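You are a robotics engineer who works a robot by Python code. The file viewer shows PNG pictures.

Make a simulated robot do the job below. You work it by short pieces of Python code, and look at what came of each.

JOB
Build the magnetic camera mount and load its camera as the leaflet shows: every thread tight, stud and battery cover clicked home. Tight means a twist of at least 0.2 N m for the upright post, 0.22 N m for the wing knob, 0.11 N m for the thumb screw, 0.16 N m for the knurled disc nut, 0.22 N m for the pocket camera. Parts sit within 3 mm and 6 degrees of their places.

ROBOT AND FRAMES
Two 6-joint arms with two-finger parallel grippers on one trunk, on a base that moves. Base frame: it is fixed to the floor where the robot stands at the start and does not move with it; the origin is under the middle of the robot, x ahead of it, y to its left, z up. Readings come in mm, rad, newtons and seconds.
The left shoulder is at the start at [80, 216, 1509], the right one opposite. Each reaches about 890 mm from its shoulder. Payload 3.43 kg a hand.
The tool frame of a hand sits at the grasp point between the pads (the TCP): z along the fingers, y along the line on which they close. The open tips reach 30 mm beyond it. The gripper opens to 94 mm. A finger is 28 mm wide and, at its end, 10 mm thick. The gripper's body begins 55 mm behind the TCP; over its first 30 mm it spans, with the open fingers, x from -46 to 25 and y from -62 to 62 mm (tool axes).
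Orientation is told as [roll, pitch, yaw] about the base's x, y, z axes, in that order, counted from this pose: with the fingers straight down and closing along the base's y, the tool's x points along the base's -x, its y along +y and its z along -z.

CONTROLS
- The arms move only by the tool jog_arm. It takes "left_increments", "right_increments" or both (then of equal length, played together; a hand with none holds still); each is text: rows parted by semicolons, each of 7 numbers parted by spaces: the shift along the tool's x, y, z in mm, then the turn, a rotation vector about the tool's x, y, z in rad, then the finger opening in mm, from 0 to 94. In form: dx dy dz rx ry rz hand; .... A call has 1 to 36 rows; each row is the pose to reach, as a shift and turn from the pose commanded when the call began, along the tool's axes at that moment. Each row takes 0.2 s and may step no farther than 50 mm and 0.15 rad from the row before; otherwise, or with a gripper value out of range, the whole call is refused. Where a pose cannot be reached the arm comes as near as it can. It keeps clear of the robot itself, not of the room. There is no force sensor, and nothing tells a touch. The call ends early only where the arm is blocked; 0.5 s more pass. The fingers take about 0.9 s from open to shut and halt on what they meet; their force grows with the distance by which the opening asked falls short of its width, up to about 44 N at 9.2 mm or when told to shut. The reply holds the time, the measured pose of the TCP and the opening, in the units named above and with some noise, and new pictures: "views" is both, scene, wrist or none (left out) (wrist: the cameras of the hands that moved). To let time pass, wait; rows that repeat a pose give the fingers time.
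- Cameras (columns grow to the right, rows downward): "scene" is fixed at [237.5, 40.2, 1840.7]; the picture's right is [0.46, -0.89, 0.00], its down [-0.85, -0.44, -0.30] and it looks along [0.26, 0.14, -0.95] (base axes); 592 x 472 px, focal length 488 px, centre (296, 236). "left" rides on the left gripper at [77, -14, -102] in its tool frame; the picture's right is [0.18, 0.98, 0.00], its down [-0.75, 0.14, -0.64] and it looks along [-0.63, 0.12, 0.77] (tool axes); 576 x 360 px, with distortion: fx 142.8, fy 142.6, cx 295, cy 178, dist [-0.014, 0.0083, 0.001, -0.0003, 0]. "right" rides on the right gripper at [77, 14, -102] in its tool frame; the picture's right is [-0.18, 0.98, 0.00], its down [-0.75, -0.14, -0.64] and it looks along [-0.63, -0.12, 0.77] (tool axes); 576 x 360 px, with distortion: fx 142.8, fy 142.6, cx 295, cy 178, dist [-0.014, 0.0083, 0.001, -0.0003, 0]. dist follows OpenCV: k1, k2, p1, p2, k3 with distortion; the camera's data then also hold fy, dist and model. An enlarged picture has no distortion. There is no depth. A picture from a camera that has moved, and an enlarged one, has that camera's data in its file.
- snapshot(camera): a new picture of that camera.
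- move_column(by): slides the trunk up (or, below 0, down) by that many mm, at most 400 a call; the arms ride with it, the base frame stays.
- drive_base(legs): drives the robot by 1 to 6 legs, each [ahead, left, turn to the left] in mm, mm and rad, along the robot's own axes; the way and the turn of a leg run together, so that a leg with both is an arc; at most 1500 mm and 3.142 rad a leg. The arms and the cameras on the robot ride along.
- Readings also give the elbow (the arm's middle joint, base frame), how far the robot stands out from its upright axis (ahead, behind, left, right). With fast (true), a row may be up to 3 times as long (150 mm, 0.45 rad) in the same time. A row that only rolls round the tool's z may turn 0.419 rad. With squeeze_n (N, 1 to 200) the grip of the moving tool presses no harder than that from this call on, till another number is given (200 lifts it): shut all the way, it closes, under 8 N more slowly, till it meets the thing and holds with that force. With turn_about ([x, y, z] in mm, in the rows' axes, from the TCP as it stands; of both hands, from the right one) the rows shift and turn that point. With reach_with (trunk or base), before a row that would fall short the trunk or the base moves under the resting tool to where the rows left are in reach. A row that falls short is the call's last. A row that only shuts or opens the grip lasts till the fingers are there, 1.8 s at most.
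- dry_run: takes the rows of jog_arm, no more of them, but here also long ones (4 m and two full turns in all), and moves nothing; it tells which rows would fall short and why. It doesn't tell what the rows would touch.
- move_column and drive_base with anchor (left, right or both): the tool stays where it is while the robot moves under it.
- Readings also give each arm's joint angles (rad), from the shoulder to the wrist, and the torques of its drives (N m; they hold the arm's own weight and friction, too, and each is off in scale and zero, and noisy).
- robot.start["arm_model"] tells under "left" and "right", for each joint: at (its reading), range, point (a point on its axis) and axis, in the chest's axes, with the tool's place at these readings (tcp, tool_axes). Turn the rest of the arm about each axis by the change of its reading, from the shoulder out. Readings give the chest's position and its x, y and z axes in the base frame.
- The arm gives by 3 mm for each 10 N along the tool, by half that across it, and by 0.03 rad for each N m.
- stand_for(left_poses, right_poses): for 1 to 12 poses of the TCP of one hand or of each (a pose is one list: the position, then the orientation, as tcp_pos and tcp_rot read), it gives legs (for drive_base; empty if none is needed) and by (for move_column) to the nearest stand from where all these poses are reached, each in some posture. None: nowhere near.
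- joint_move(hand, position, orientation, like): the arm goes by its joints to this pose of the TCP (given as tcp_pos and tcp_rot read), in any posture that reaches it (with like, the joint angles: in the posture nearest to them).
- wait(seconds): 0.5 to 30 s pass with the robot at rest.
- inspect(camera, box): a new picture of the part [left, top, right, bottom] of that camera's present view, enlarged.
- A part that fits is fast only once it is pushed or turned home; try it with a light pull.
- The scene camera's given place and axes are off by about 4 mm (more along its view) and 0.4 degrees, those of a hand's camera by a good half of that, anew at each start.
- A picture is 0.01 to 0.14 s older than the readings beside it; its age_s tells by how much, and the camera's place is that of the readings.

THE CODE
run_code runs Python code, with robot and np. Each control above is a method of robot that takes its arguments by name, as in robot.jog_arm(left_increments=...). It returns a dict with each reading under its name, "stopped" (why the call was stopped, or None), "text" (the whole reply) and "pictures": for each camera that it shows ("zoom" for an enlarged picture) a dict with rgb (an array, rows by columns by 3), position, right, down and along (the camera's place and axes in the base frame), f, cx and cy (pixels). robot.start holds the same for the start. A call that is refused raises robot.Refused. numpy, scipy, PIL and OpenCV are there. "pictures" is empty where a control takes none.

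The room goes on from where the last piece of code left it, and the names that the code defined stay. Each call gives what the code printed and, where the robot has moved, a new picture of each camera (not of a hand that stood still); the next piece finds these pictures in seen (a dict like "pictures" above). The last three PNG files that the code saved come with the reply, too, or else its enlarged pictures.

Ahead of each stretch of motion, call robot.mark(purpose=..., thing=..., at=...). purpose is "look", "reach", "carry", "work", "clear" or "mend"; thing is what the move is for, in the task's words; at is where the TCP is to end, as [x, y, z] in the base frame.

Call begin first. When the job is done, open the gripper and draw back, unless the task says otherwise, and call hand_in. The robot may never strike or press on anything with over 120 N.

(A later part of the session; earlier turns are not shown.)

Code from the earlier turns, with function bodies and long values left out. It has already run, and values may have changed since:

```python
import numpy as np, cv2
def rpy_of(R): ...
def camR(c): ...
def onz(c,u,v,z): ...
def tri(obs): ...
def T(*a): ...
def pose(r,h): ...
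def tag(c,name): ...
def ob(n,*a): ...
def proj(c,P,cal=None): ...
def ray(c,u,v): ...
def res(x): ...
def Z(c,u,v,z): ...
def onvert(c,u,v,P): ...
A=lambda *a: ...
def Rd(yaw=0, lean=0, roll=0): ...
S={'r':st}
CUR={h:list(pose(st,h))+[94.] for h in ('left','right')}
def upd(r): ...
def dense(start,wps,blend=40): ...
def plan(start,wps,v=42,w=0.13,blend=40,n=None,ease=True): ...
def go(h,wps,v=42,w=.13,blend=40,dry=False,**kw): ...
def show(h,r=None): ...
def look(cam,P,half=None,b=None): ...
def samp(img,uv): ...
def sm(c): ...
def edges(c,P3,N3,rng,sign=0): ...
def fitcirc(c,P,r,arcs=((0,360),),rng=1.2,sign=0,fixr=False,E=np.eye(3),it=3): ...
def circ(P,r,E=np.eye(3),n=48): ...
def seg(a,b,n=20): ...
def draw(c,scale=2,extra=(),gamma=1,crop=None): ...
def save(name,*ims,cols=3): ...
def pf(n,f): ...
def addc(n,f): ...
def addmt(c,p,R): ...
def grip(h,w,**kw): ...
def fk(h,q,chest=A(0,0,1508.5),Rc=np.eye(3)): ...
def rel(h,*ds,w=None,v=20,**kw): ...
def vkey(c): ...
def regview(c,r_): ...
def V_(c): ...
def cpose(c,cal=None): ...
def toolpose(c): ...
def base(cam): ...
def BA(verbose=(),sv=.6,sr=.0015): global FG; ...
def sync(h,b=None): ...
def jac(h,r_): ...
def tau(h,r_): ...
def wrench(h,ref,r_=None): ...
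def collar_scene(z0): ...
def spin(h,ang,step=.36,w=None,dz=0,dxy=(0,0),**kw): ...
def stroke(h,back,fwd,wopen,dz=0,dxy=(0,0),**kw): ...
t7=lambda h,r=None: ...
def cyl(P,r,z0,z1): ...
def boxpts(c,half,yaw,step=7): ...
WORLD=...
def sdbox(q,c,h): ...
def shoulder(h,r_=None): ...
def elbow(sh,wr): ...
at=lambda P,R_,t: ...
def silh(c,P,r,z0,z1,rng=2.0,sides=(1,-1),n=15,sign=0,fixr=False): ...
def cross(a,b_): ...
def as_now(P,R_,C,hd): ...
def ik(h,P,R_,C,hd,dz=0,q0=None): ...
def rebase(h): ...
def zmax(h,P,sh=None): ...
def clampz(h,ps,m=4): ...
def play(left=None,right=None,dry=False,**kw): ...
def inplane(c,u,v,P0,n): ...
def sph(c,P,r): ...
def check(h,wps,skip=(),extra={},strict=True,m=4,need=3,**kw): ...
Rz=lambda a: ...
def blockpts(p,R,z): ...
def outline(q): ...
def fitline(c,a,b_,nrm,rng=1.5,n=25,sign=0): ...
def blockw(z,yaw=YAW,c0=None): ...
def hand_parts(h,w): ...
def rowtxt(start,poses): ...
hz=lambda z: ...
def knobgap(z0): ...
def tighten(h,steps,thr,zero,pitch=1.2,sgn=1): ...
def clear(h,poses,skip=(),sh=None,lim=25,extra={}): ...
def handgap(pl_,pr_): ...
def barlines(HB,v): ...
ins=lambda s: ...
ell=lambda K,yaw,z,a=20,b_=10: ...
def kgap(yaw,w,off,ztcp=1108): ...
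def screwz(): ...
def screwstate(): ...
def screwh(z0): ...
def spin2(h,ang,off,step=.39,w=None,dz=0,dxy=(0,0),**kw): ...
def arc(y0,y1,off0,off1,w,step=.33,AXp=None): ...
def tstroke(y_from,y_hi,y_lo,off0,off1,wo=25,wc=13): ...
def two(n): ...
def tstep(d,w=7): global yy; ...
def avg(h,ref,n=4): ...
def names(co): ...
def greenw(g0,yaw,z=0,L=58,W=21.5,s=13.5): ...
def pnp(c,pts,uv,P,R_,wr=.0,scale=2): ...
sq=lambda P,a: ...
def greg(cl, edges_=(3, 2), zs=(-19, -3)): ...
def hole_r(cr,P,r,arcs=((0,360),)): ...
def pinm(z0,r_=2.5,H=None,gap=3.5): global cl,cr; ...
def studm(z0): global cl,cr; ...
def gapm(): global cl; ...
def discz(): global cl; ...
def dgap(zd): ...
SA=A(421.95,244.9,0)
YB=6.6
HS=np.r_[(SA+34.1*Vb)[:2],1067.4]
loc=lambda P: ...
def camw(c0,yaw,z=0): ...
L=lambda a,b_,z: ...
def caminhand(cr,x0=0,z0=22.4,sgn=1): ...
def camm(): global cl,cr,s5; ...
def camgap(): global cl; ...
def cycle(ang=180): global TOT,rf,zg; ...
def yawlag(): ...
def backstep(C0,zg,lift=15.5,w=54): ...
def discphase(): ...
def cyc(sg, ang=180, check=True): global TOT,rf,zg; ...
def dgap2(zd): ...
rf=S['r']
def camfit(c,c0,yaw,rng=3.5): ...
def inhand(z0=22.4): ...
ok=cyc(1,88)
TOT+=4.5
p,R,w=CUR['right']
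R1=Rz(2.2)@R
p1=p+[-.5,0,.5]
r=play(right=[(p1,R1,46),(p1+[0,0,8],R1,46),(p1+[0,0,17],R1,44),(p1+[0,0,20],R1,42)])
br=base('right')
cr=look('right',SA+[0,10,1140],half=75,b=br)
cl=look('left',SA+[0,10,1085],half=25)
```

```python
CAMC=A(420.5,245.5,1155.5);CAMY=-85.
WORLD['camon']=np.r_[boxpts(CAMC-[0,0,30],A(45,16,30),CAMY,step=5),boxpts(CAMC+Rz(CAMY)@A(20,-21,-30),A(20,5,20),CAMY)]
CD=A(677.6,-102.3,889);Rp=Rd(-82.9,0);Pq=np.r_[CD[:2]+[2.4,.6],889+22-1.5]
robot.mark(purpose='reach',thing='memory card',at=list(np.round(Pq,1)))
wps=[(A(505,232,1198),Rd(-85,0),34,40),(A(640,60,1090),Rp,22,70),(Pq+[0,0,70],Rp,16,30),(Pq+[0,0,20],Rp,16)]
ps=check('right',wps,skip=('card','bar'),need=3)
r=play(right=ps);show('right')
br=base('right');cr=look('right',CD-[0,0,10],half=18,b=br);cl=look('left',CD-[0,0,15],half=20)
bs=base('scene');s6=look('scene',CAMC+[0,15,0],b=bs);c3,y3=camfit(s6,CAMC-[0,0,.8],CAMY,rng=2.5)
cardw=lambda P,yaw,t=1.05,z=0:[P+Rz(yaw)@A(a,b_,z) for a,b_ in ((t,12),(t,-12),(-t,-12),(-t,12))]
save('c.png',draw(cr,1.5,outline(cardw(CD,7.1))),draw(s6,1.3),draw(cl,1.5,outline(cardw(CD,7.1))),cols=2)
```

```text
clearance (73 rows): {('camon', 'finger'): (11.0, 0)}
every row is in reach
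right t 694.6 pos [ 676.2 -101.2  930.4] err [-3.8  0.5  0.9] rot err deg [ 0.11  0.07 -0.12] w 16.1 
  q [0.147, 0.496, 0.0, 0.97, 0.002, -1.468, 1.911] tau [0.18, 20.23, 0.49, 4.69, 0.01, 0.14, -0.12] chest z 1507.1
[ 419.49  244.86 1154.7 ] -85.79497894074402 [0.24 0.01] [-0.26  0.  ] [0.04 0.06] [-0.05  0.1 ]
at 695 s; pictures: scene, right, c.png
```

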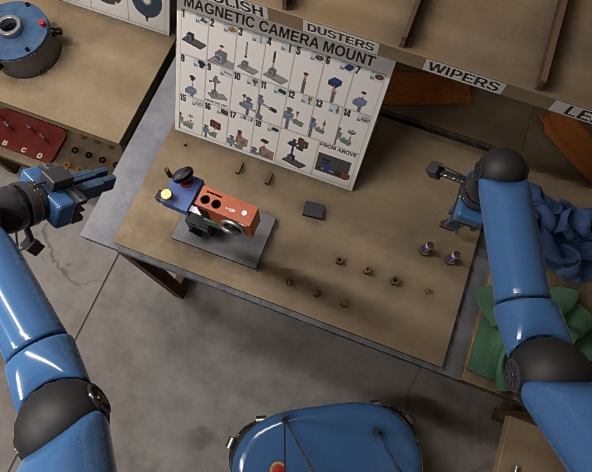

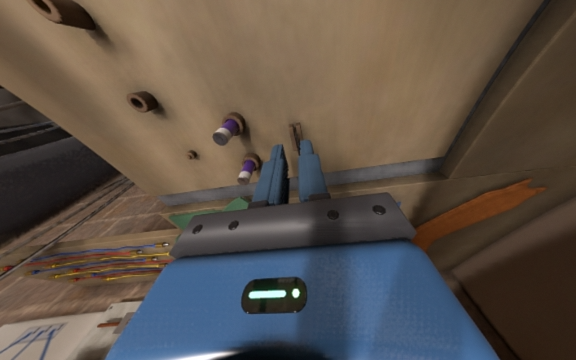

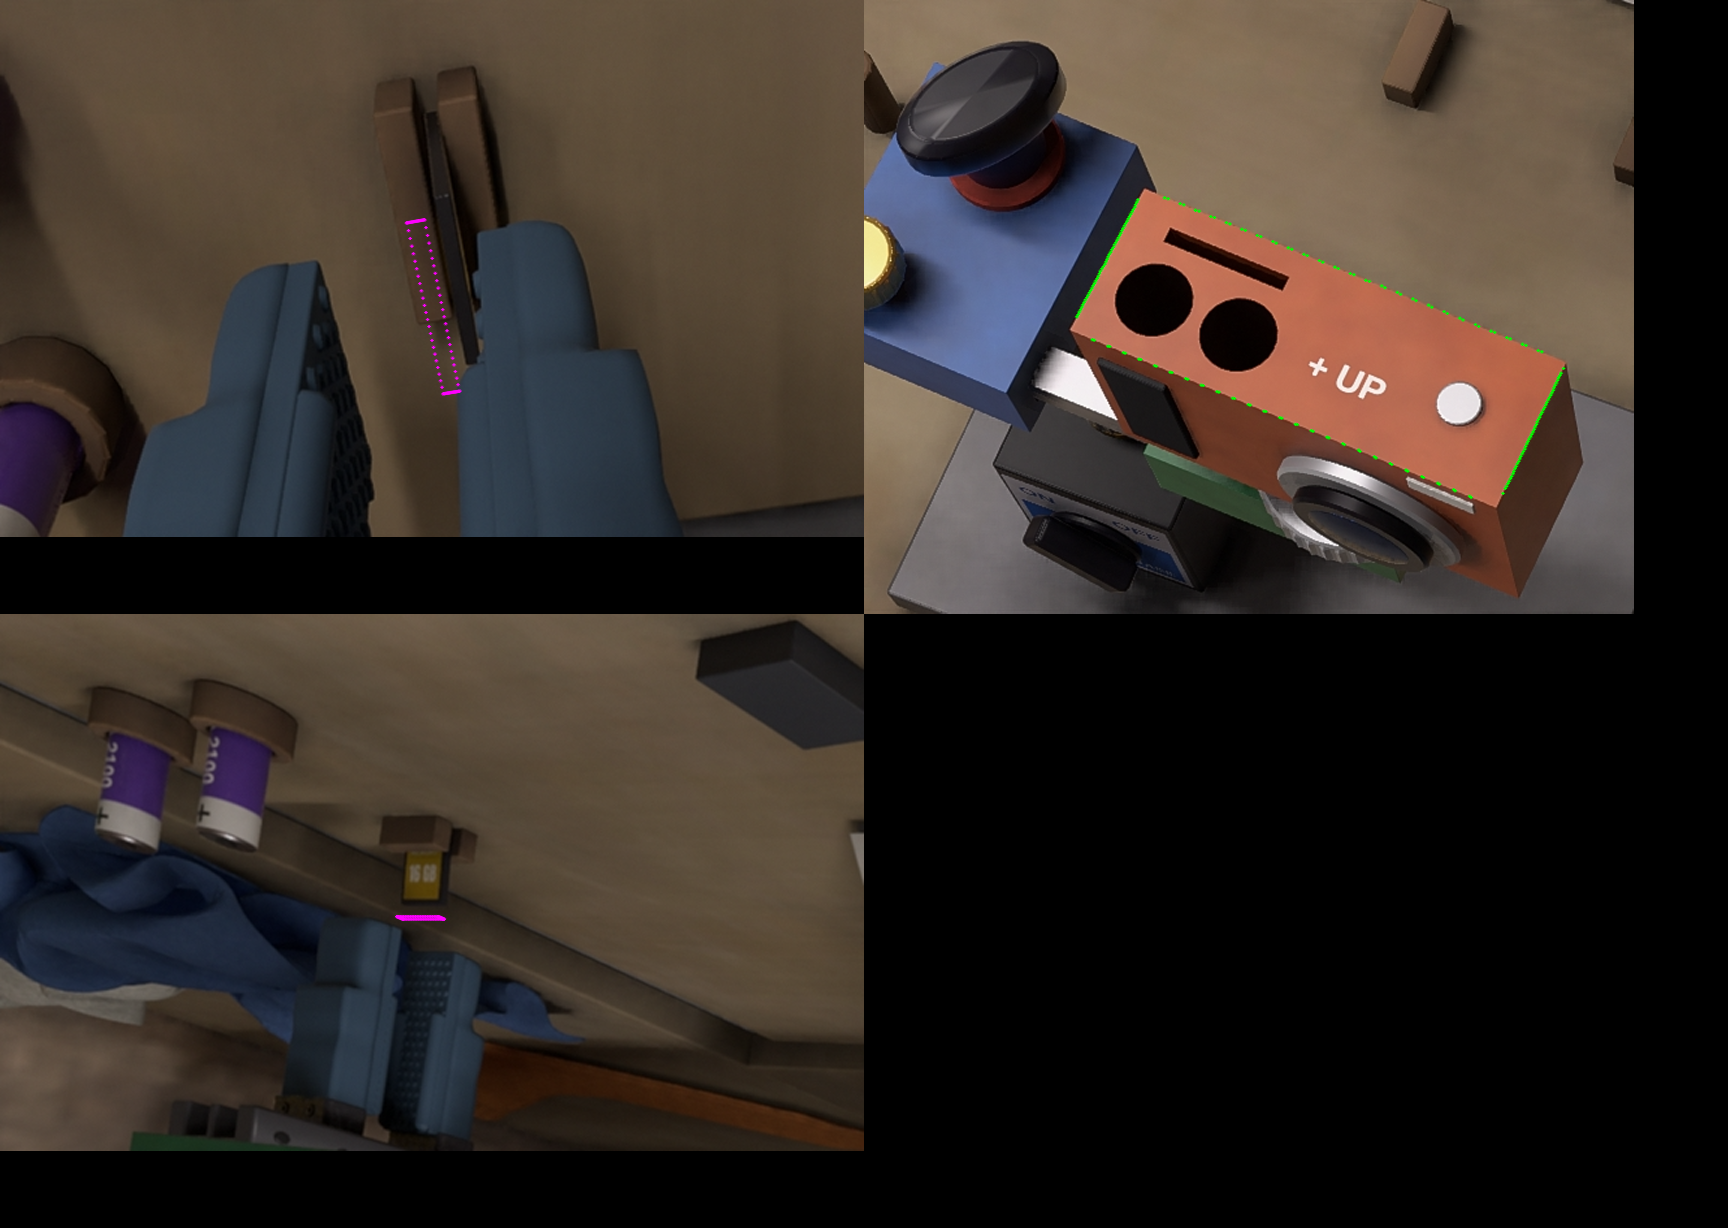

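```python
k=2/1.5
a=Z(cr,441*k,196*k,883.5);b=Z(cr,472*k,362*k,883.5);print(a,b,np.linalg.norm(a-b),np.degrees(np.arctan2(*(a-b)[1::-1]))-90,'bottom',Z(cr,432*k,113*k,851.5))
print(T((cr,441*k,196*k),(cl,445*k,(902-614)*k)))
CD=(a+b)/2;tp,tR=toolpose(cr);print(CD,(CD-tp)@tR)
k=2/1.3;CAMC=c3.copy();CAMY=y3;LC=lambda a_,b_,z=0:CAMC+Rz(CAMY)@A(a_,b_,z)
s6['ov']=[]
for n_,P_ in (('bay2',LC(-14.8,-4.05)),('bay1',LC(-32.7,-4.05))):
    f=fitcirc(s6,P_,7.6,rng=1.2);print(n_,(f['P']-CAMC)@Rz(CAMY),f['r'])
Xc=Rz(CAMY)@A(1,0,0);Yc=Rz(CAMY)@A(0,1,0)
print('slot',fitline(s6,LC(-34,7.7),LC(-14,7.7),Yc,rng=.8),fitline(s6,LC(-34,10.55),LC(-14,10.55),Yc,rng=.8),fitline(s6,LC(-36.5,8.3),LC(-36.5,10),Xc,rng=.8,n=6),fitline(s6,LC(-11.2,8.3),LC(-11.2,10),Xc,rng=.8,n=6))
```

```text
[679.16 -89.88 883.5 ] [ 681.92 -113.13  883.5 ] 23.414157740636416 6.7702398953210405 bottom [677.93 -91.65 851.5 ]
(array([678.48, -91.43, 881.41]), [0.85, 0.85])
[ 680.54 -101.5   883.5 ] [-0.54  4.42 46.8 ]
bay2 [-15.02  -4.02   0.  ] 7.43
bay1 [-33.11  -3.99   0.  ] 7.43
slot [-0.03  0.01] [ 0.1 -0. ] [-0.32 -0.01] [-0.13  0.06]
at 695 s; pictures: none, as the robot has not moved
```

```python
WORLD.pop('card',None);Rp=Rd(-83.1,0);p=CUR['right'][0]
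Pq=A(p[0]+3.8,p[1]-.5,904.2)
r=go('right',[(Pq+[0,0,14],Rp,14,5),(Pq,Rp,12)],v=10);show('right');rfree=r
br=base('right');cr=look('right',CD-[0,0,6],half=12,b=br);tp,tR=toolpose(cr)
X,Y=tR[:,0],tR[:,1]
e=[fitline(cr,CD+11*X+s*1.05*Y,CD+2*X+s*1.05*Y,Y,rng=.9,n=10) for s in (1,-1)];print(e,(CD-tp)@tR)
save('d.png',draw(cr,2,outline(cardw(CD,6.9)),gamma=.7))
```

```text
right t 695.7 pos [ 679.9 -103.3  905.2] err [-3.9 -1.1  1. ] rot err deg [-0.08  0.22 -0.38] w 12.3 
  q [0.154, 0.543, 0.0, 0.81, 0.002, -1.358, 1.913] tau [0.14, 19.24, 0.44, 4.74, 0.04, 0.35, -0.13] chest z 1507.1
[array([0.77, 0.05]), array([-0.53, -0.04])] [ 1.99  0.74 21.58]
at 696 s; pictures: scene, right, d.png
```

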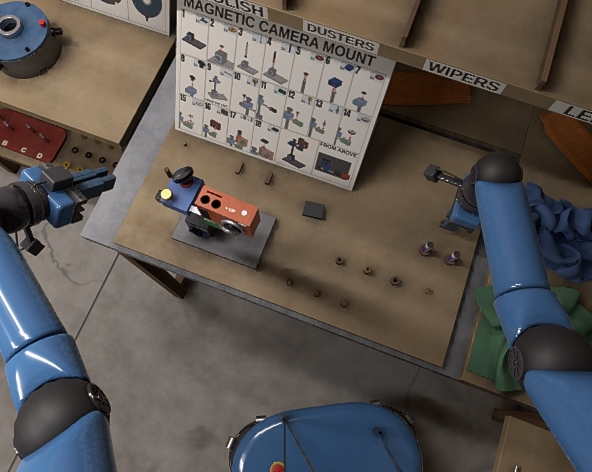

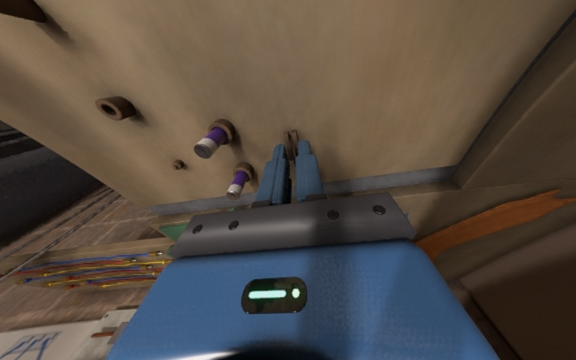

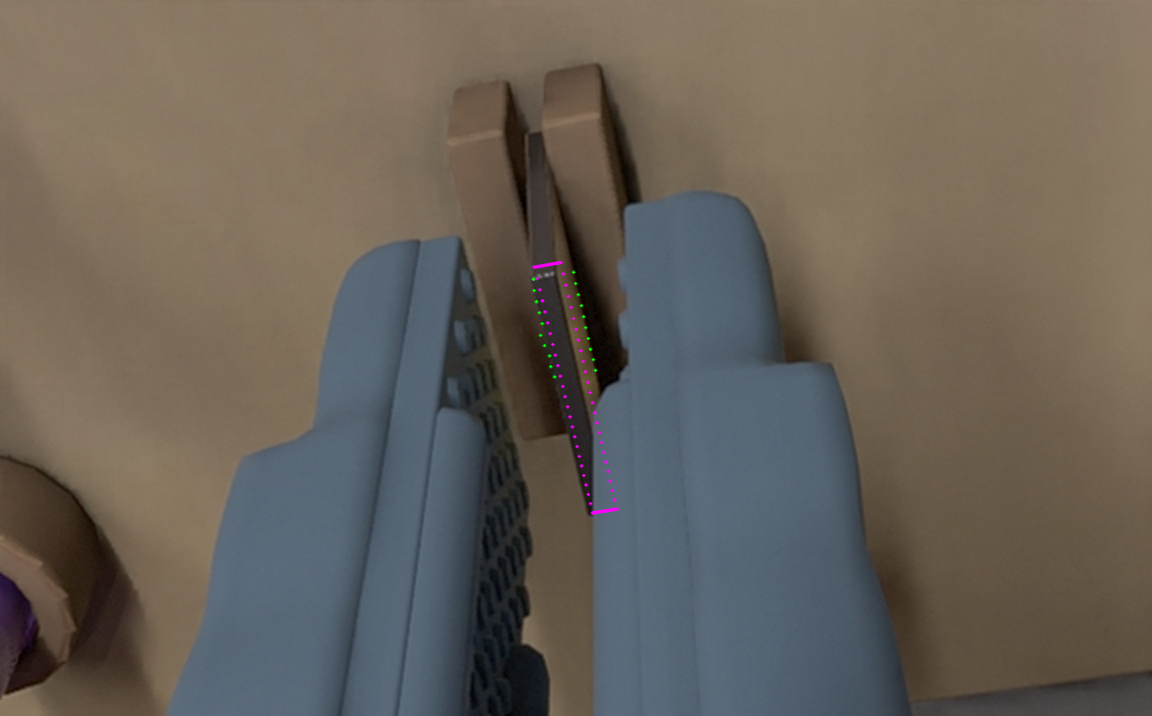

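```python
robot.mark(purpose='reach',thing='memory card',at=[680,-102,904])
r=grip('right',0)
show('right')
print(wrench('right',rfree))
c=look('right',[680.3,-102,880],half=30)
save('a.png',draw(c,scale=2))
```

```text
right t 696.4 pos [ 679.3 -103.   905. ] err [-4.5 -0.8  0.8] rot err deg [-0.08  0.22 -0.38] w 0.8 
  q [0.152, 0.545, 0.0, 0.805, 0.002, -1.356, 1.913] tau [1.12, 21.68, -0.05, 5.06, -0.2, 0.63, -0.17] chest z 1507.1
[ 6.59  1.08 -1.23 -0.31  0.99  0.04]
at 696 s; pictures: scene, right, a.png
```

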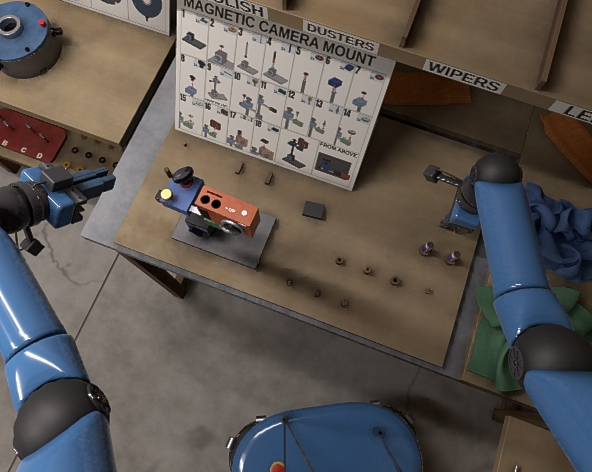

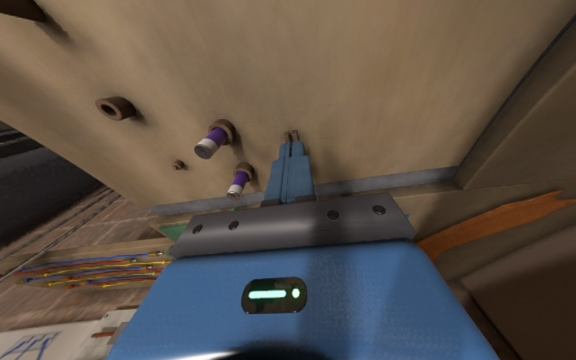

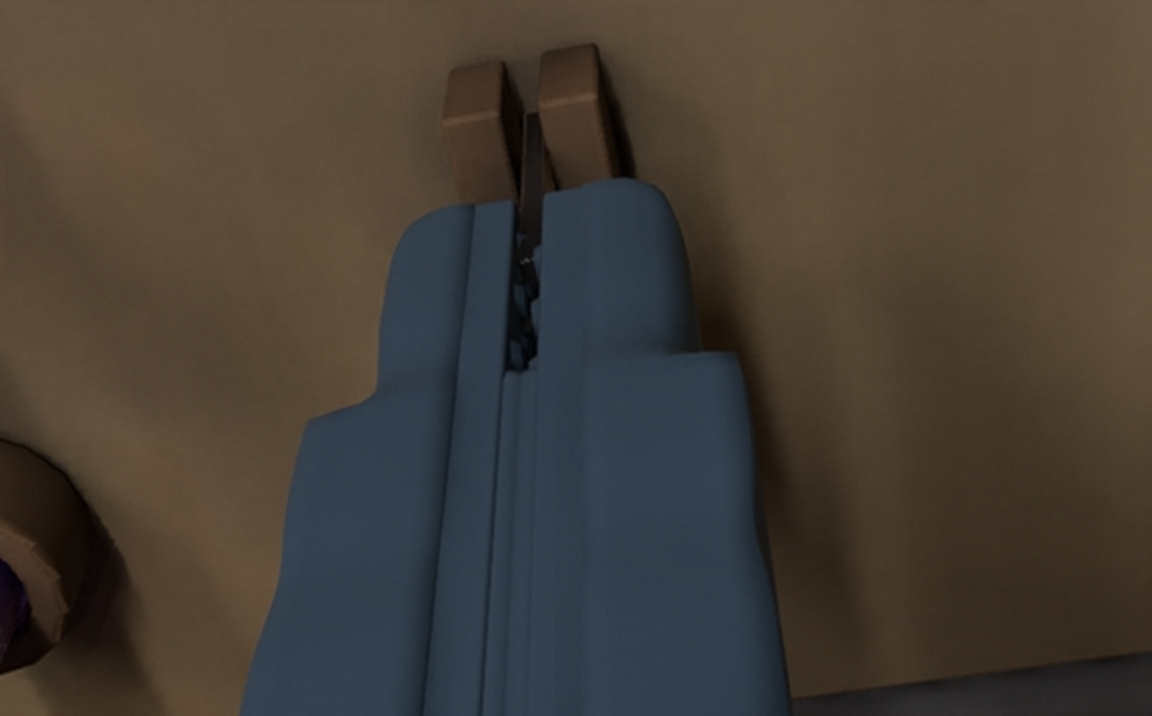

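```python
r1=robot.inspect(camera='scene',box=[222,124,290,172])
r2=robot.inspect(camera='scene',box=[272,124,362,192])
from PIL import Image
a=Image.fromarray(r1['pictures']['zoom']['rgb']); b=Image.fromarray(r2['pictures']['zoom']['rgb'])
print(a.size,b.size)
a.resize((a.width*2,a.height*2),Image.LANCZOS).save('a.png'); b.resize((b.width*2,b.height*2),Image.LANCZOS).save('b.png')
```

```text
(592, 472) (592, 472)
at 696 s; pictures: a.png, b.png
```

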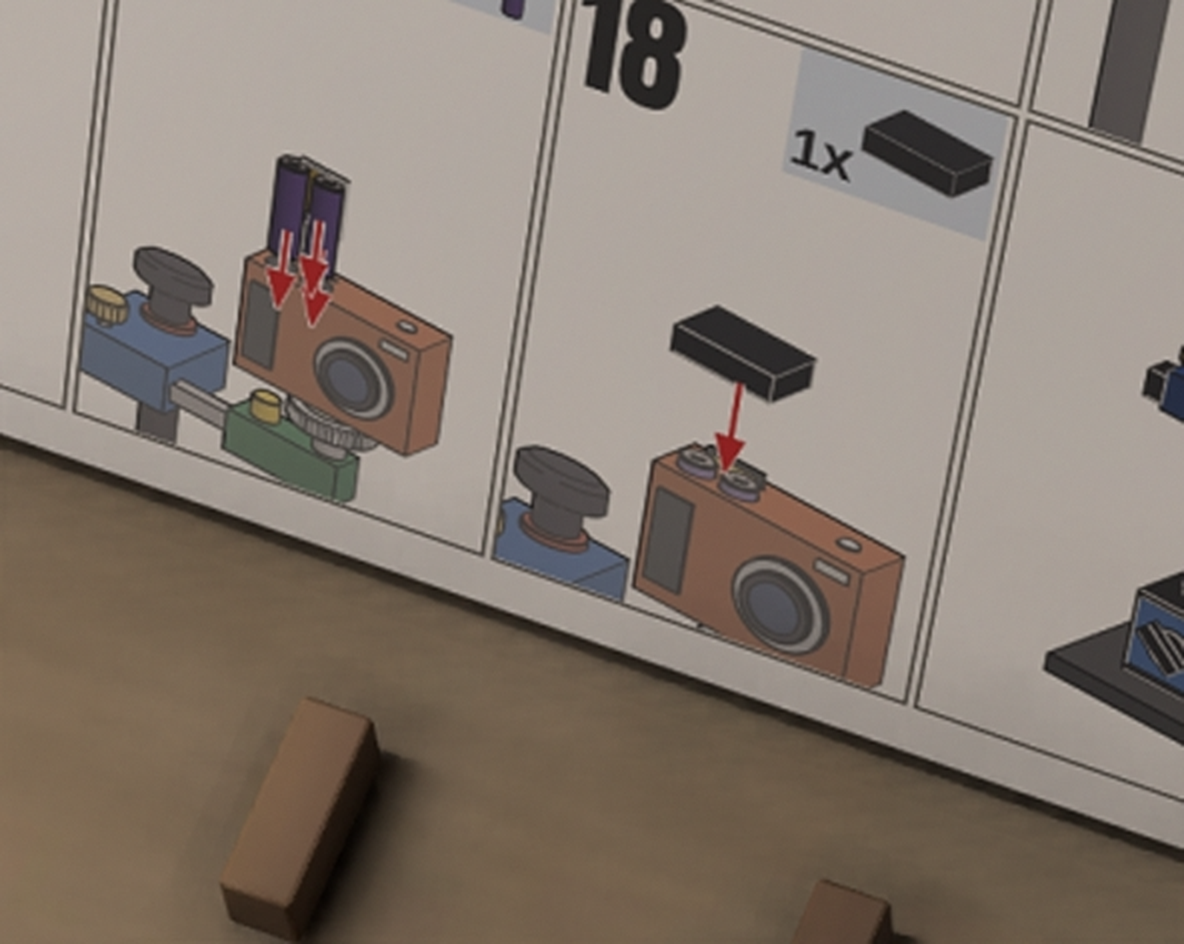

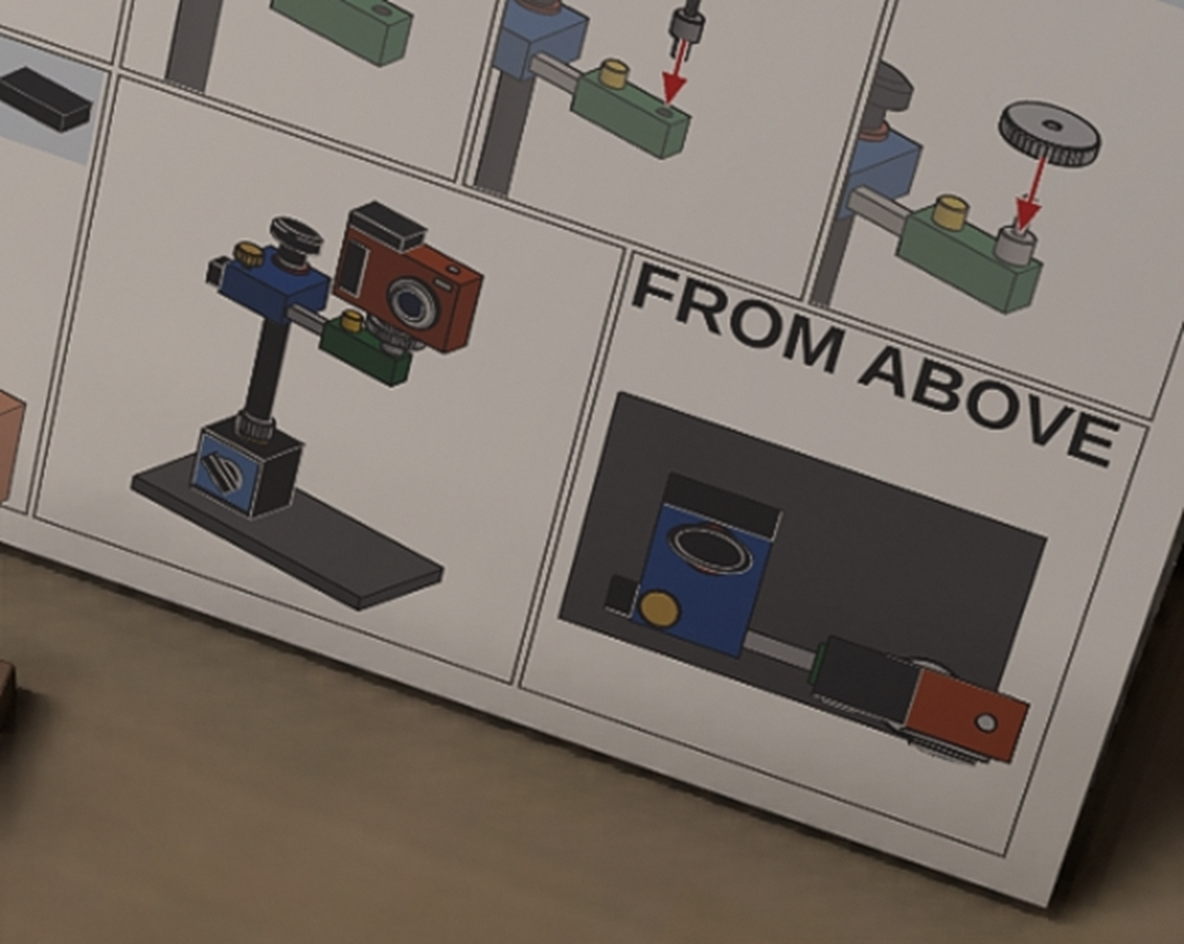

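```python
import dis, io, contextlib
b_=io.StringIO()
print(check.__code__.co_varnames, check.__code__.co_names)
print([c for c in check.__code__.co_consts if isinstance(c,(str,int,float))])
slot=LC(-24.05,9.16,0); print('slot',slot, 'zmax',zmax('right',slot))
p0=CUR['right'][0].copy(); Rc=Rd(CAMY)
print(np.round(CUR['right'][1]-Rd(-83.1),3))
cardpts=np.array([[0.9+x,0,z] for x in (-12,0,12) for z in (33,43,53.6)])
hov=np.array([slot[0]+1.0+1.6,slot[1]+1.1-0.6,1156+53.6+7-1.5])-Rc@np.array([0.9,0,0])
print('hov',hov)
wps=[(p0+[0,0,22],CUR['right'][1],0,4),(p0+[0,0,75],CUR['right'][1],0,40),(np.array([560,110,1170]),Rc,0,80),(hov+[25,-25,14],Rc,0,20),(hov+[0,0,9],Rc,0,6),(hov,Rc,0)]
rows=check('right',wps,skip=('cardholder',),extra={'card':cardpts},strict=False)
print(len(rows) if rows is not None else None)
```

```text
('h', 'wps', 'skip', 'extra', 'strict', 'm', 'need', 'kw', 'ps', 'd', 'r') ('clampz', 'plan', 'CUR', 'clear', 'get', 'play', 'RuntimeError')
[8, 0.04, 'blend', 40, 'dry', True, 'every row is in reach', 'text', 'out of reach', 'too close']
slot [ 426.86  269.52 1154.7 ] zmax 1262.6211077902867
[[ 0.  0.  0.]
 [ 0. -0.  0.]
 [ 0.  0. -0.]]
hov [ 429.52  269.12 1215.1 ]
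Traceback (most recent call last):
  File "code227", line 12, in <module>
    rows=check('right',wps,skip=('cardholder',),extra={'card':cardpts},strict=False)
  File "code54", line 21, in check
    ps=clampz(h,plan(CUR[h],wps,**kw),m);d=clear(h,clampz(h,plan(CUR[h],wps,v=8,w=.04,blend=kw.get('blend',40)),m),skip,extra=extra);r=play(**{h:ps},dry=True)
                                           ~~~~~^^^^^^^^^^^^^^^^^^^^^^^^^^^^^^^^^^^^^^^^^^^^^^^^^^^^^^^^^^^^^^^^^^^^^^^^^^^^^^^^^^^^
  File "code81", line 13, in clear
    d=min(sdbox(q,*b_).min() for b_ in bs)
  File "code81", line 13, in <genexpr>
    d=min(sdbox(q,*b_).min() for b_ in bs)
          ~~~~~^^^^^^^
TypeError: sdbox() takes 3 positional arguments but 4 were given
at 696 s; pictures: none, as the robot has not moved
```

```python
print(WORLD['camon'], WORLD['bat1'], WORLD['cover'], WORLD['shelf'])
rows=check('right',wps,skip=('cardholder',),strict=False)
print(len(rows))
for p,R_,w in rows: print(np.round(p,1), end=' ')
```

```text
[[ 400.64  288.93 1095.5 ]
 [ 400.64  288.93 1100.5 ]
 [ 400.64  288.93 1105.5 ]
 ...
 [ 408.05  204.26 1129.5 ]
 [ 408.05  204.26 1137.5 ]
 [ 408.05  204.26 1145.5 ]] [[613.52 -81.86 852.  ]
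 [612.45 -77.86 852.  ]
 [609.52 -74.93 852.  ]
 [605.52 -73.86 852.  ]
 [601.52 -74.93 852.  ]
 [598.59 -77.86 852.  ]
 [597.52 -81.86 852.  ]
 [598.59 -85.86 852.  ]
 [601.52 -88.78 852.  ]
 [605.52 -89.86 852.  ]
 [609.52 -88.78 852.  ]
 [612.45 -85.86 852.  ]
 [613.52 -81.86 859.29]
 [612.45 -77.86 859.29]
 [609.52 -74.93 859.29]
 [605.52 -73.86 859.29]
 [601.52 -74.93 859.29]
 [598.59 -77.86 859.29]
 [597.52 -81.86 859.29]
 [598.59 -85.86 859.29]
 [601.52 -88.78 859.29]
 [605.52 -89.86 859.29]
 [609.52 -88.78 859.29]
 [612.45 -85.86 859.29]
 [613.52 -81.86 866.57]
 [612.45 -77.86 866.57]
 [609.52 -74.93 866.57]
 [605.52 -73.86 866.57]
 [601.52 -74.93 866.57]
 [598.59 -77.86 866.57]
 [597.52 -81.86 866.57]
 [598.59 -85.86 866.57]
 [601.52 -88.78 866.57]
 [605.52 -89.86 866.57]
 [609.52 -88.78 866.57]
 [612.45 -85.86 866.57]
 [613.52 -81.86 873.86]
 [612.45 -77.86 873.86]
 [609.52 -74.93 873.86]
 [605.52 -73.86 873.86]
 [601.52 -74.93 873.86]
 [598.59 -77.86 873.86]
 [597.52 -81.86 873.86]
 [598.59 -85.86 873.86]
 [601.52 -88.78 873.86]
 [605.52 -89.86 873.86]
 [609.52 -88.78 873.86]
 [612.45 -85.86 873.86]
 [613.52 -81.86 881.14]
 [612.45 -77.86 881.14]
 [609.52 -74.93 881.14]
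 [605.52 -73.86 881.14]
 [601.52 -74.93 881.14]
 [598.59 -77.86 881.14]
 [597.52 -81.86 881.14]
 [598.59 -85.86 881.14]
 [601.52 -88.78 881.14]
 [605.52 -89.86 881.14]
 [609.52 -88.78 881.14]
 [612.45 -85.86 881.14]
 [613.52 -81.86 888.43]
 [612.45 -77.86 888.43]
 [609.52 -74.93 888.43]
 [605.52 -73.86 888.43]
 [601.52 -74.93 888.43]
 [598.59 -77.86 888.43]
 [597.52 -81.86 888.43]
 [598.59 -85.86 888.43]
 [601.52 -88.78 888.43]
 [605.52 -89.86 888.43]
 [609.52 -88.78 888.43]
 [612.45 -85.86 888.43]
 [613.52 -81.86 895.71]
 [612.45 -77.86 895.71]
 [609.52 -74.93 895.71]
 [605.52 -73.86 895.71]
 [601.52 -74.93 895.71]
 [598.59 -77.86 895.71]
 [597.52 -81.86 895.71]
 [598.59 -85.86 895.71]
 [601.52 -88.78 895.71]
 [605.52 -89.86 895.71]
 [609.52 -88.78 895.71]
 [612.45 -85.86 895.71]
 [613.52 -81.86 903.  ]
 [612.45 -77.86 903.  ]
 [609.52 -74.93 903.  ]
 [605.52 -73.86 903.  ]
 [601.52 -74.93 903.  ]
 [598.59 -77.86 903.  ]
 [597.52 -81.86 903.  ]
 [598.59 -85.86 903.  ]
 [601.52 -88.78 903.  ]
 [605.52 -89.86 903.  ]
 [609.52 -88.78 903.  ]
 [612.45 -85.86 903.  ]] [[564.13 140.94 851.  ]
 [564.13 140.94 863.  ]
 [571.93 142.74 851.  ]
 [571.93 142.74 863.  ]
 [579.72 144.54 851.  ]
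 [579.72 144.54 863.  ]
 [587.52 146.34 851.  ]
 [587.52 146.34 863.  ]
 [595.31 148.14 851.  ]
 [595.31 148.14 863.  ]
 [562.56 147.76 851.  ]
 [562.56 147.76 863.  ]
 [570.35 149.56 851.  ]
 [570.35 149.56 863.  ]
 [578.15 151.36 851.  ]
 [578.15 151.36 863.  ]
 [585.94 153.16 851.  ]
 [585.94 153.16 863.  ]
 [593.74 154.96 851.  ]
 [593.74 154.96 863.  ]
 [560.98 154.58 851.  ]
 [560.98 154.58 863.  ]
 [568.78 156.38 851.  ]
 [568.78 156.38 863.  ]
 [576.57 158.18 851.  ]
 [576.57 158.18 863.  ]
 [584.37 159.98 851.  ]
 [584.37 159.98 863.  ]
 [592.16 161.78 851.  ]
 [592.16 161.78 863.  ]
 [559.41 161.4  851.  ]
 [559.41 161.4  863.  ]
 [567.21 163.2  851.  ]
 [567.21 163.2  863.  ]
 [575.   165.   851.  ]
 [575.   165.   863.  ]
 [582.79 166.8  851.  ]
 [582.79 166.8  863.  ]
 [590.59 168.6  851.  ]
 [590.59 168.6  863.  ]
 [557.84 168.22 851.  ]
 [557.84 168.22 863.  ]
 [565.63 170.02 851.  ]
 [565.63 170.02 863.  ]
 [573.43 171.82 851.  ]
 [573.43 171.82 863.  ]
 [581.22 173.62 851.  ]
 [581.22 173.62 863.  ]
 [589.02 175.42 851.  ]
 [589.02 175.42 863.  ]
 [556.26 175.04 851.  ]
 [556.26 175.04 863.  ]
 [564.06 176.84 851.  ]
 [564.06 176.84 863.  ]
 [571.85 178.64 851.  ]
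 [571.85 178.64 863.  ]
 [579.65 180.44 851.  ]
 [579.65 180.44 863.  ]
 [587.44 182.24 851.  ]
 [587.44 182.24 863.  ]
 [554.69 181.86 851.  ]
 [554.69 181.86 863.  ]
 [562.48 183.66 851.  ]
 [562.48 183.66 863.  ]
 [570.28 185.46 851.  ]
 [570.28 185.46 863.  ]
 [578.07 187.26 851.  ]
 [578.07 187.26 863.  ]
 [585.87 189.06 851.  ]
 [585.87 189.06 863.  ]] [[ 831.93 -416.27 1160.  ]
 [ 831.93 -416.27 1175.  ]
 [ 831.93 -416.27 1190.  ]
 ...
 [ 777.28  685.28 1160.  ]
 [ 797.13  687.71 1160.  ]
 [ 826.91  691.37 1160.  ]]
clearance (77 rows): {}
every row is in reach
16
[ 683.8 -102.2  926.9] [682.5 -99.9 967.9] [ 670.   -78.5 1000.4] [ 653.6  -50.4 1025.8] [ 637.1  -22.2 1051.1] [ 620.7    6.  1076.5] [ 604.3   34.1 1101.8] [ 587.8   62.3 1126.7] [ 569.7   91.3 1135.4] [ 549.4  121.  1146.1] [ 527.2  151.4 1159.4] [ 503.4  182.  1176.2] [ 479.3  212.7 1198.4] [ 454.4  243.4 1226.8] [ 433.   265.6 1224.8] [ 429.5  269.1 1215.1]
at 696 s; pictures: scene
```

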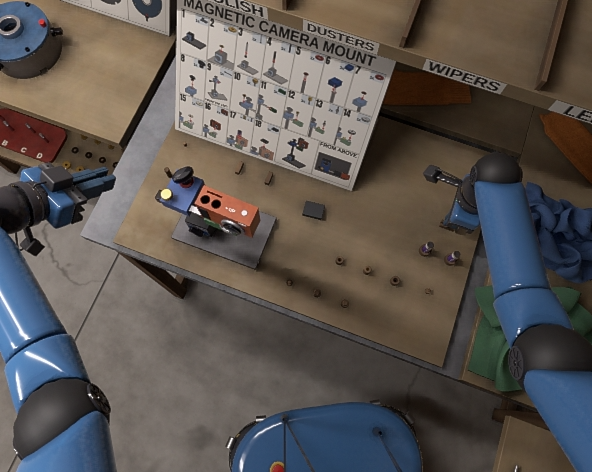

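```python
robot.mark(purpose='carry',thing='memory card',at=[428,270,1185])
Rn=CUR['right'][1]
rows2=[(p0+[0,0,7],Rn,0),(p0+[0,0,20],Rn,0),(p0+[0,0,42],Rn,0)]+list(rows[1:])
r=play(right=rows2)
show('right'); rfree=S['r']
cr=look('right',slot+[0,0,8],half=32); cl=look('left',slot+[0,0,12],half=35); cs=look('scene',slot,half=45)
ex=[seg(LC(-36.8,7.67),LC(-11.3,7.67)),seg(LC(-36.8,10.65),LC(-11.3,10.65))]
save('a.png',draw(cr,scale=2)); save('b.png',draw(cl,scale=2)); save('c.png',draw(cs,scale=2))
```

```text
right t 700.5 pos [ 427.9  269.9 1218. ] err [-1.62  0.78  2.9 ] rot err deg [-0.11 -0.01  0.02] w 0.8 
  q [-0.621, 1.021, 0.0, 0.901, -0.003, -1.922, 2.728] tau [0.62, 26.43, 0.5, 4.61, 0.09, 0.26, -0.19] chest z 1508.0
at 700 s; pictures: scene, right, a.png, b.png, c.png
```

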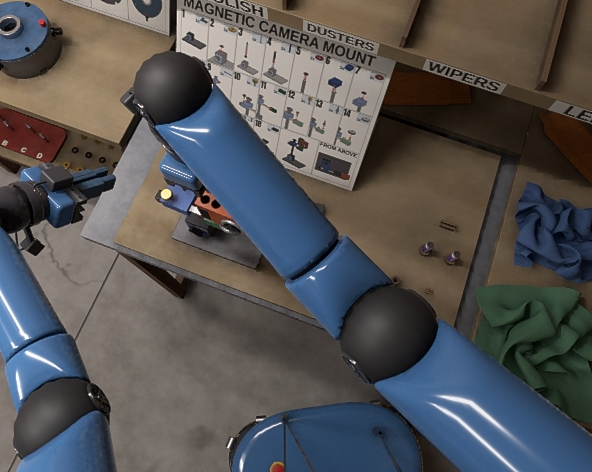

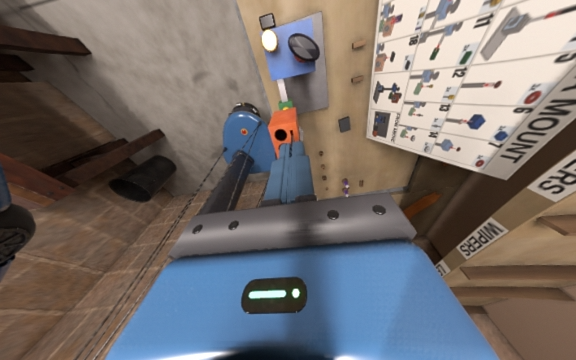

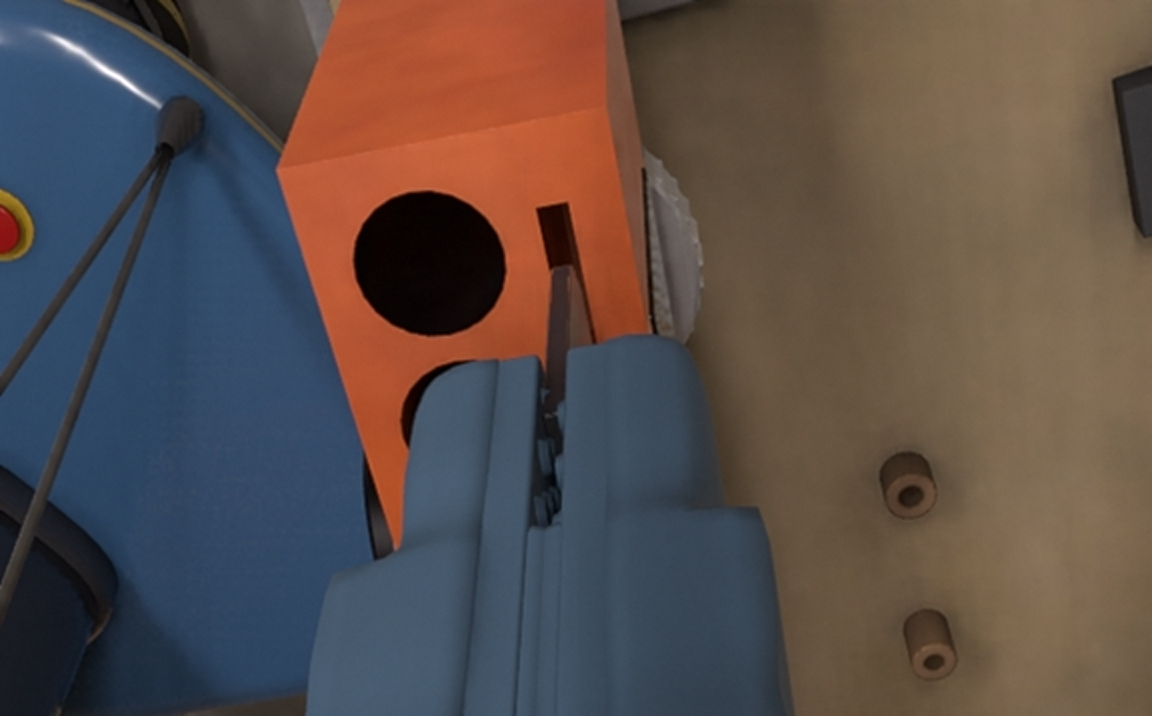

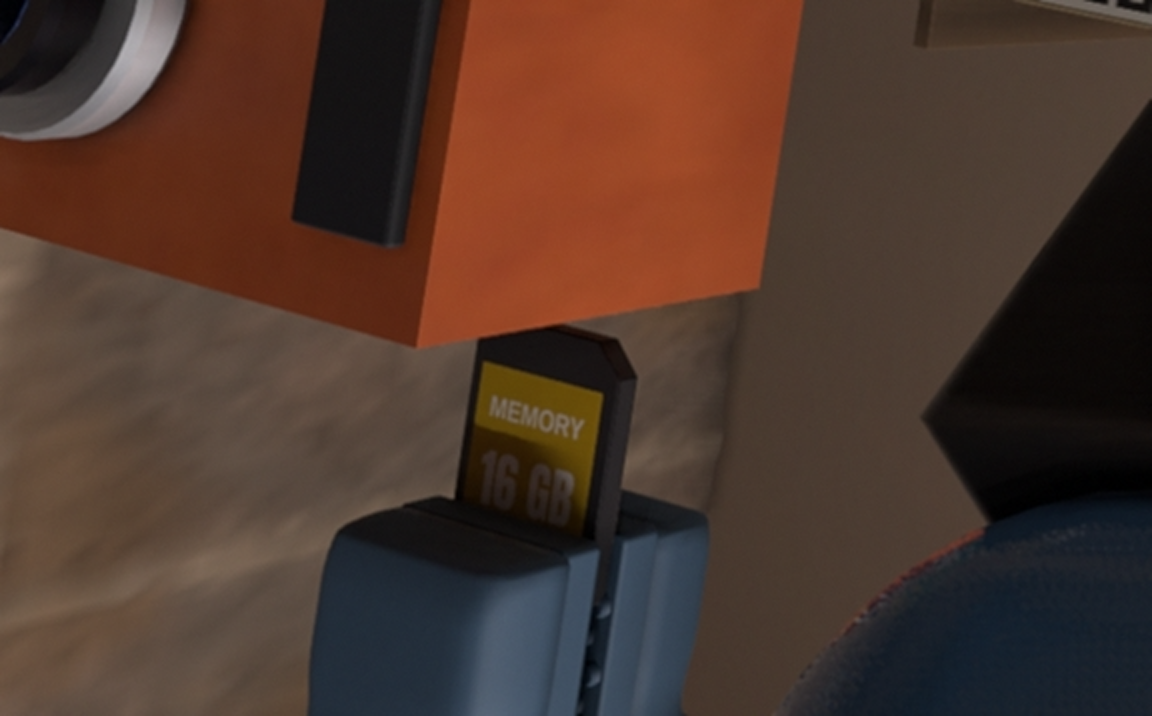

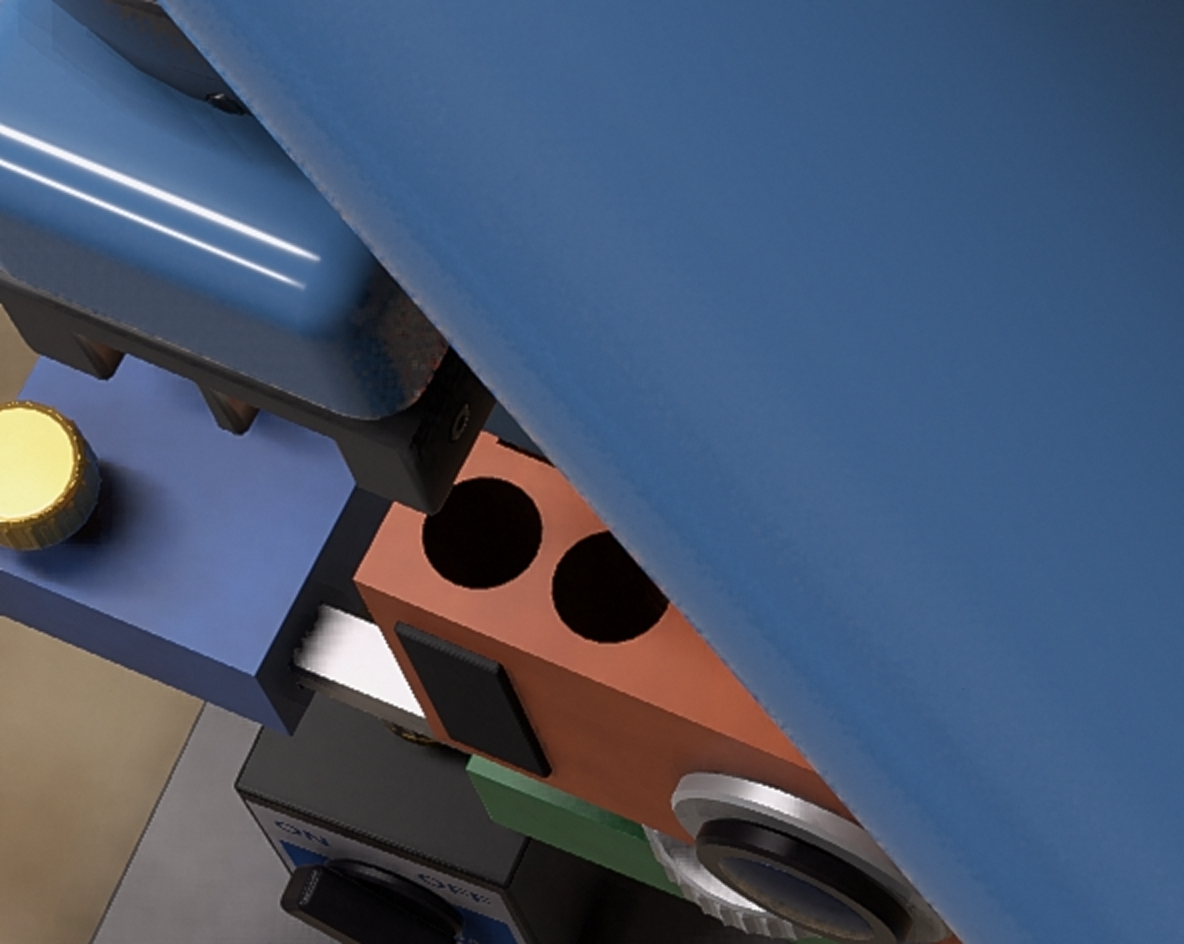

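```python
P=LC(-36,9.16,7)
cr2=look('right',P,half=12); cl2=look('left',LC(-32,9.16,12),half=18)
save('a.png',draw(cr2,scale=2,gamma=0.7)); save('b.png',draw(cl2,scale=2,gamma=0.6))
tp=toolpose(cr2); print(tp)
```

```text
(array([ 428.12,  269.42, 1217.67]), array([[-0.07,  1.  ,  0.  ],
       [ 1.  ,  0.07, -0.  ],
       [-0.  ,  0.  , -1.  ]]))
at 700 s; pictures: a.png, b.png
```

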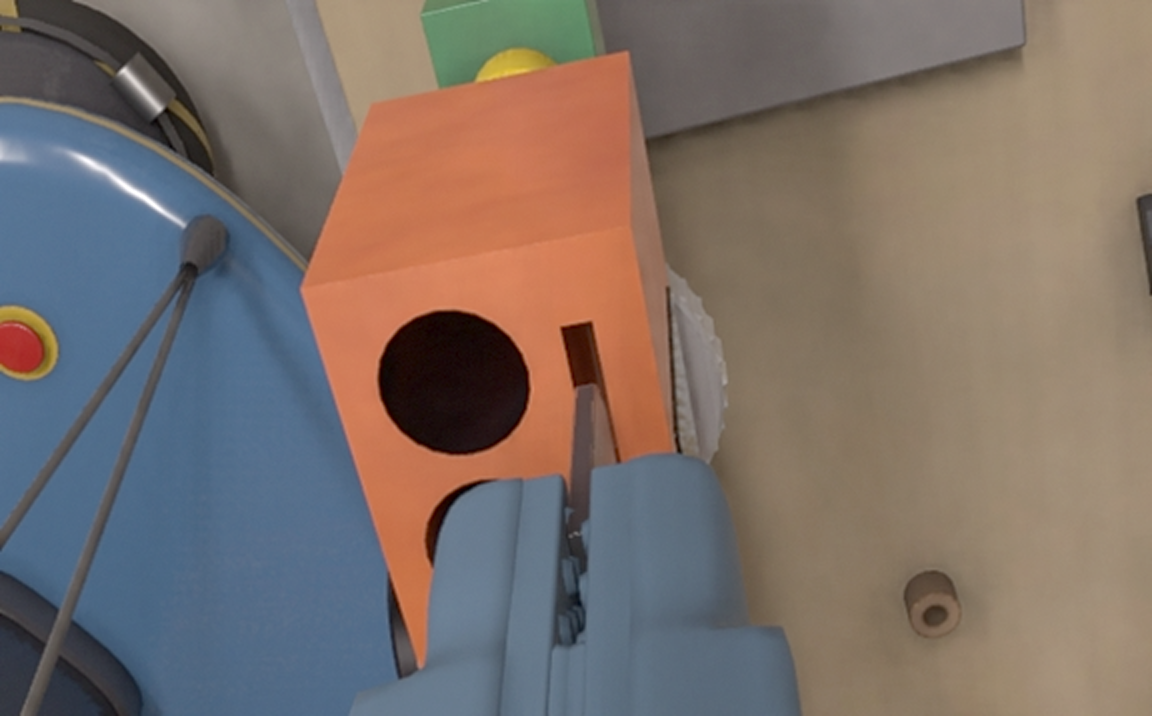

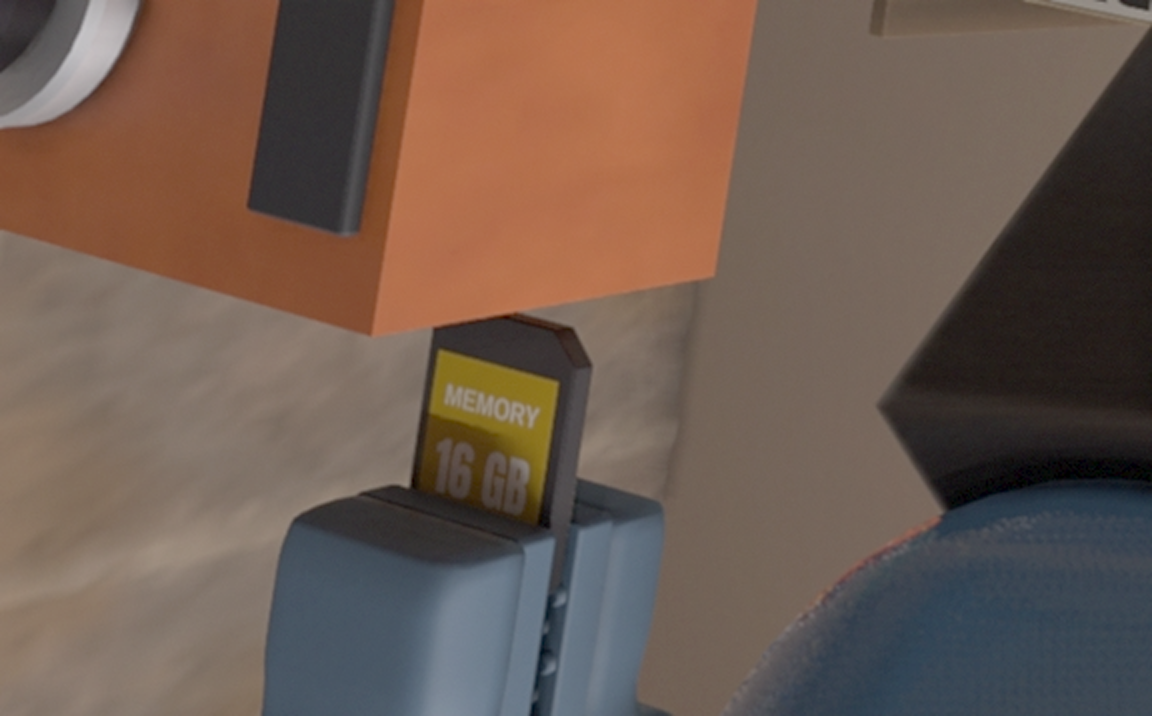

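```python
from scipy.optimize import least_squares
def px2(c,P): 
    return np.array(proj(c,P)).reshape(-1)[:2]
print(px2(cr2,LC(-45,-16)),px2(cr2,LC(-45,16)),px2(cr2,LC(-36.8,7.67)))
def loc(P): 
    d=np.array(P)-LC(0,0,0); return np.array([d@(LC(1,0)-LC(0,0)),d@(LC(0,1)-LC(0,0)),d[2]])
for uv in [(302,289),(631,226),(561,327),(593,322),(454,382),(372,103),(629,52)]:
    print(uv, [np.round(loc(Z(cr2,*uv,z)),2) for z in ((1154.7,1156) if uv[1]>200 else (1094.7,1096))])
for uv in [(372,336),(715,275)]:
    print('L',uv,[np.round(loc(Z(cl2,*uv,z)),2) for z in (1154.7,1155.5,1156)])
for a_,b_ in [((302,289),(372,336)),((631,226),(715,275)),((577,388),(572,368)),((596,384),(591,365))]:
    o=T((cr2,*a_),(cl2,*b_)); print(o, )
```

```text
[149.84 146.11] [313.33 114.8 ] [279.09 164.85]
(302, 289) [array([-45.26, -15.69,   0.  ]), array([-45.69, -15.35,   1.3 ])]
(631, 226) [array([-45.25,  16.46,   0.  ]), array([-45.68,  16.53,   1.3 ])]
(561, 327) [array([-37.01,   8.  ,   0.  ]), array([-37.51,   8.14,   1.3 ])]
(593, 322) [array([-36.92,  11.16,   0.  ]), array([-37.42,  11.28,   1.3 ])]
(454, 382) [array([-33.52,  -3.64,   0.  ]), array([-34.04,  -3.41,   1.3 ])]
(372, 103) [array([-45.87, -15.5 , -60.  ]), array([-46.18, -15.26, -58.7 ])]
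(629, 52) [array([-45.71,  16.61, -60.  ]), array([-46.02,  16.66, -58.7 ])]
L (372, 336) [array([-46.21, -17.2 ,   0.  ]), array([-43.85, -15.84,   0.8 ]), array([-42.38, -14.99,   1.3 ])]
L (715, 275) [array([-46.14,  14.76,   0.  ]), array([-43.79,  16.45,   0.8 ]), array([-42.31,  17.5 ,   1.3 ])]
(array([ 400.16,  288.68, 1154.97]), [0.47, 0.47])
(array([ 432.22,  291.01, 1155.04]), [0.47, 0.47])
(array([ 425.87,  280.8 , 1166.8 ]), [0.64, 0.64])
(array([ 427.7 ,  281.04, 1166.9 ]), [0.62, 0.62])
at 700 s; pictures: none, as the robot has not moved
```

```python
Xc_=LC(1,0)-LC(0,0); Yc_=LC(0,1)-LC(0,0)
P0=np.array([425.87,280.8,1166.8])
for uv in [(572,368),(549,530),(553,332),(433,330),(412,487)]:
    print(uv,np.round(loc(inplane(cl2,*uv,P0,Yc_)),2))
d=-0.75*Xc_-0.67*Yc_
r=rel('right',d+[0,0,-5.5],v=3)
show('right'); rfree=S['r']
cr2=look('right',P,half=12); cl2=look('left',LC(-32,9.16,12),half=18)
save('a.png',draw(cr2,scale=2,gamma=0.7)); save('b.png',draw(cl2,scale=2,gamma=0.6))
```

```text
(572, 368) [-34.25   9.    12.59]
(549, 530) [-34.51   9.    32.45]
(553, 332) [-30.37   9.     8.95]
(433, 330) [-10.81   9.    12.64]
(412, 487) [-11.3    9.    32.32]
right t 701.4 pos [ 426.5  270.7 1211.3] err [-2.3   0.88  1.7 ] rot err deg [0.   0.   0.02] w 0.8 
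  q [-0.621, 1.016, 0.0, 0.892, -0.002, -1.906, 2.728] tau [0.35, 26.59, 0.32, 4.84, -0.04, 0.32, -0.13] chest z 1507.2
at 701 s; pictures: scene, right, a.png, b.png
```

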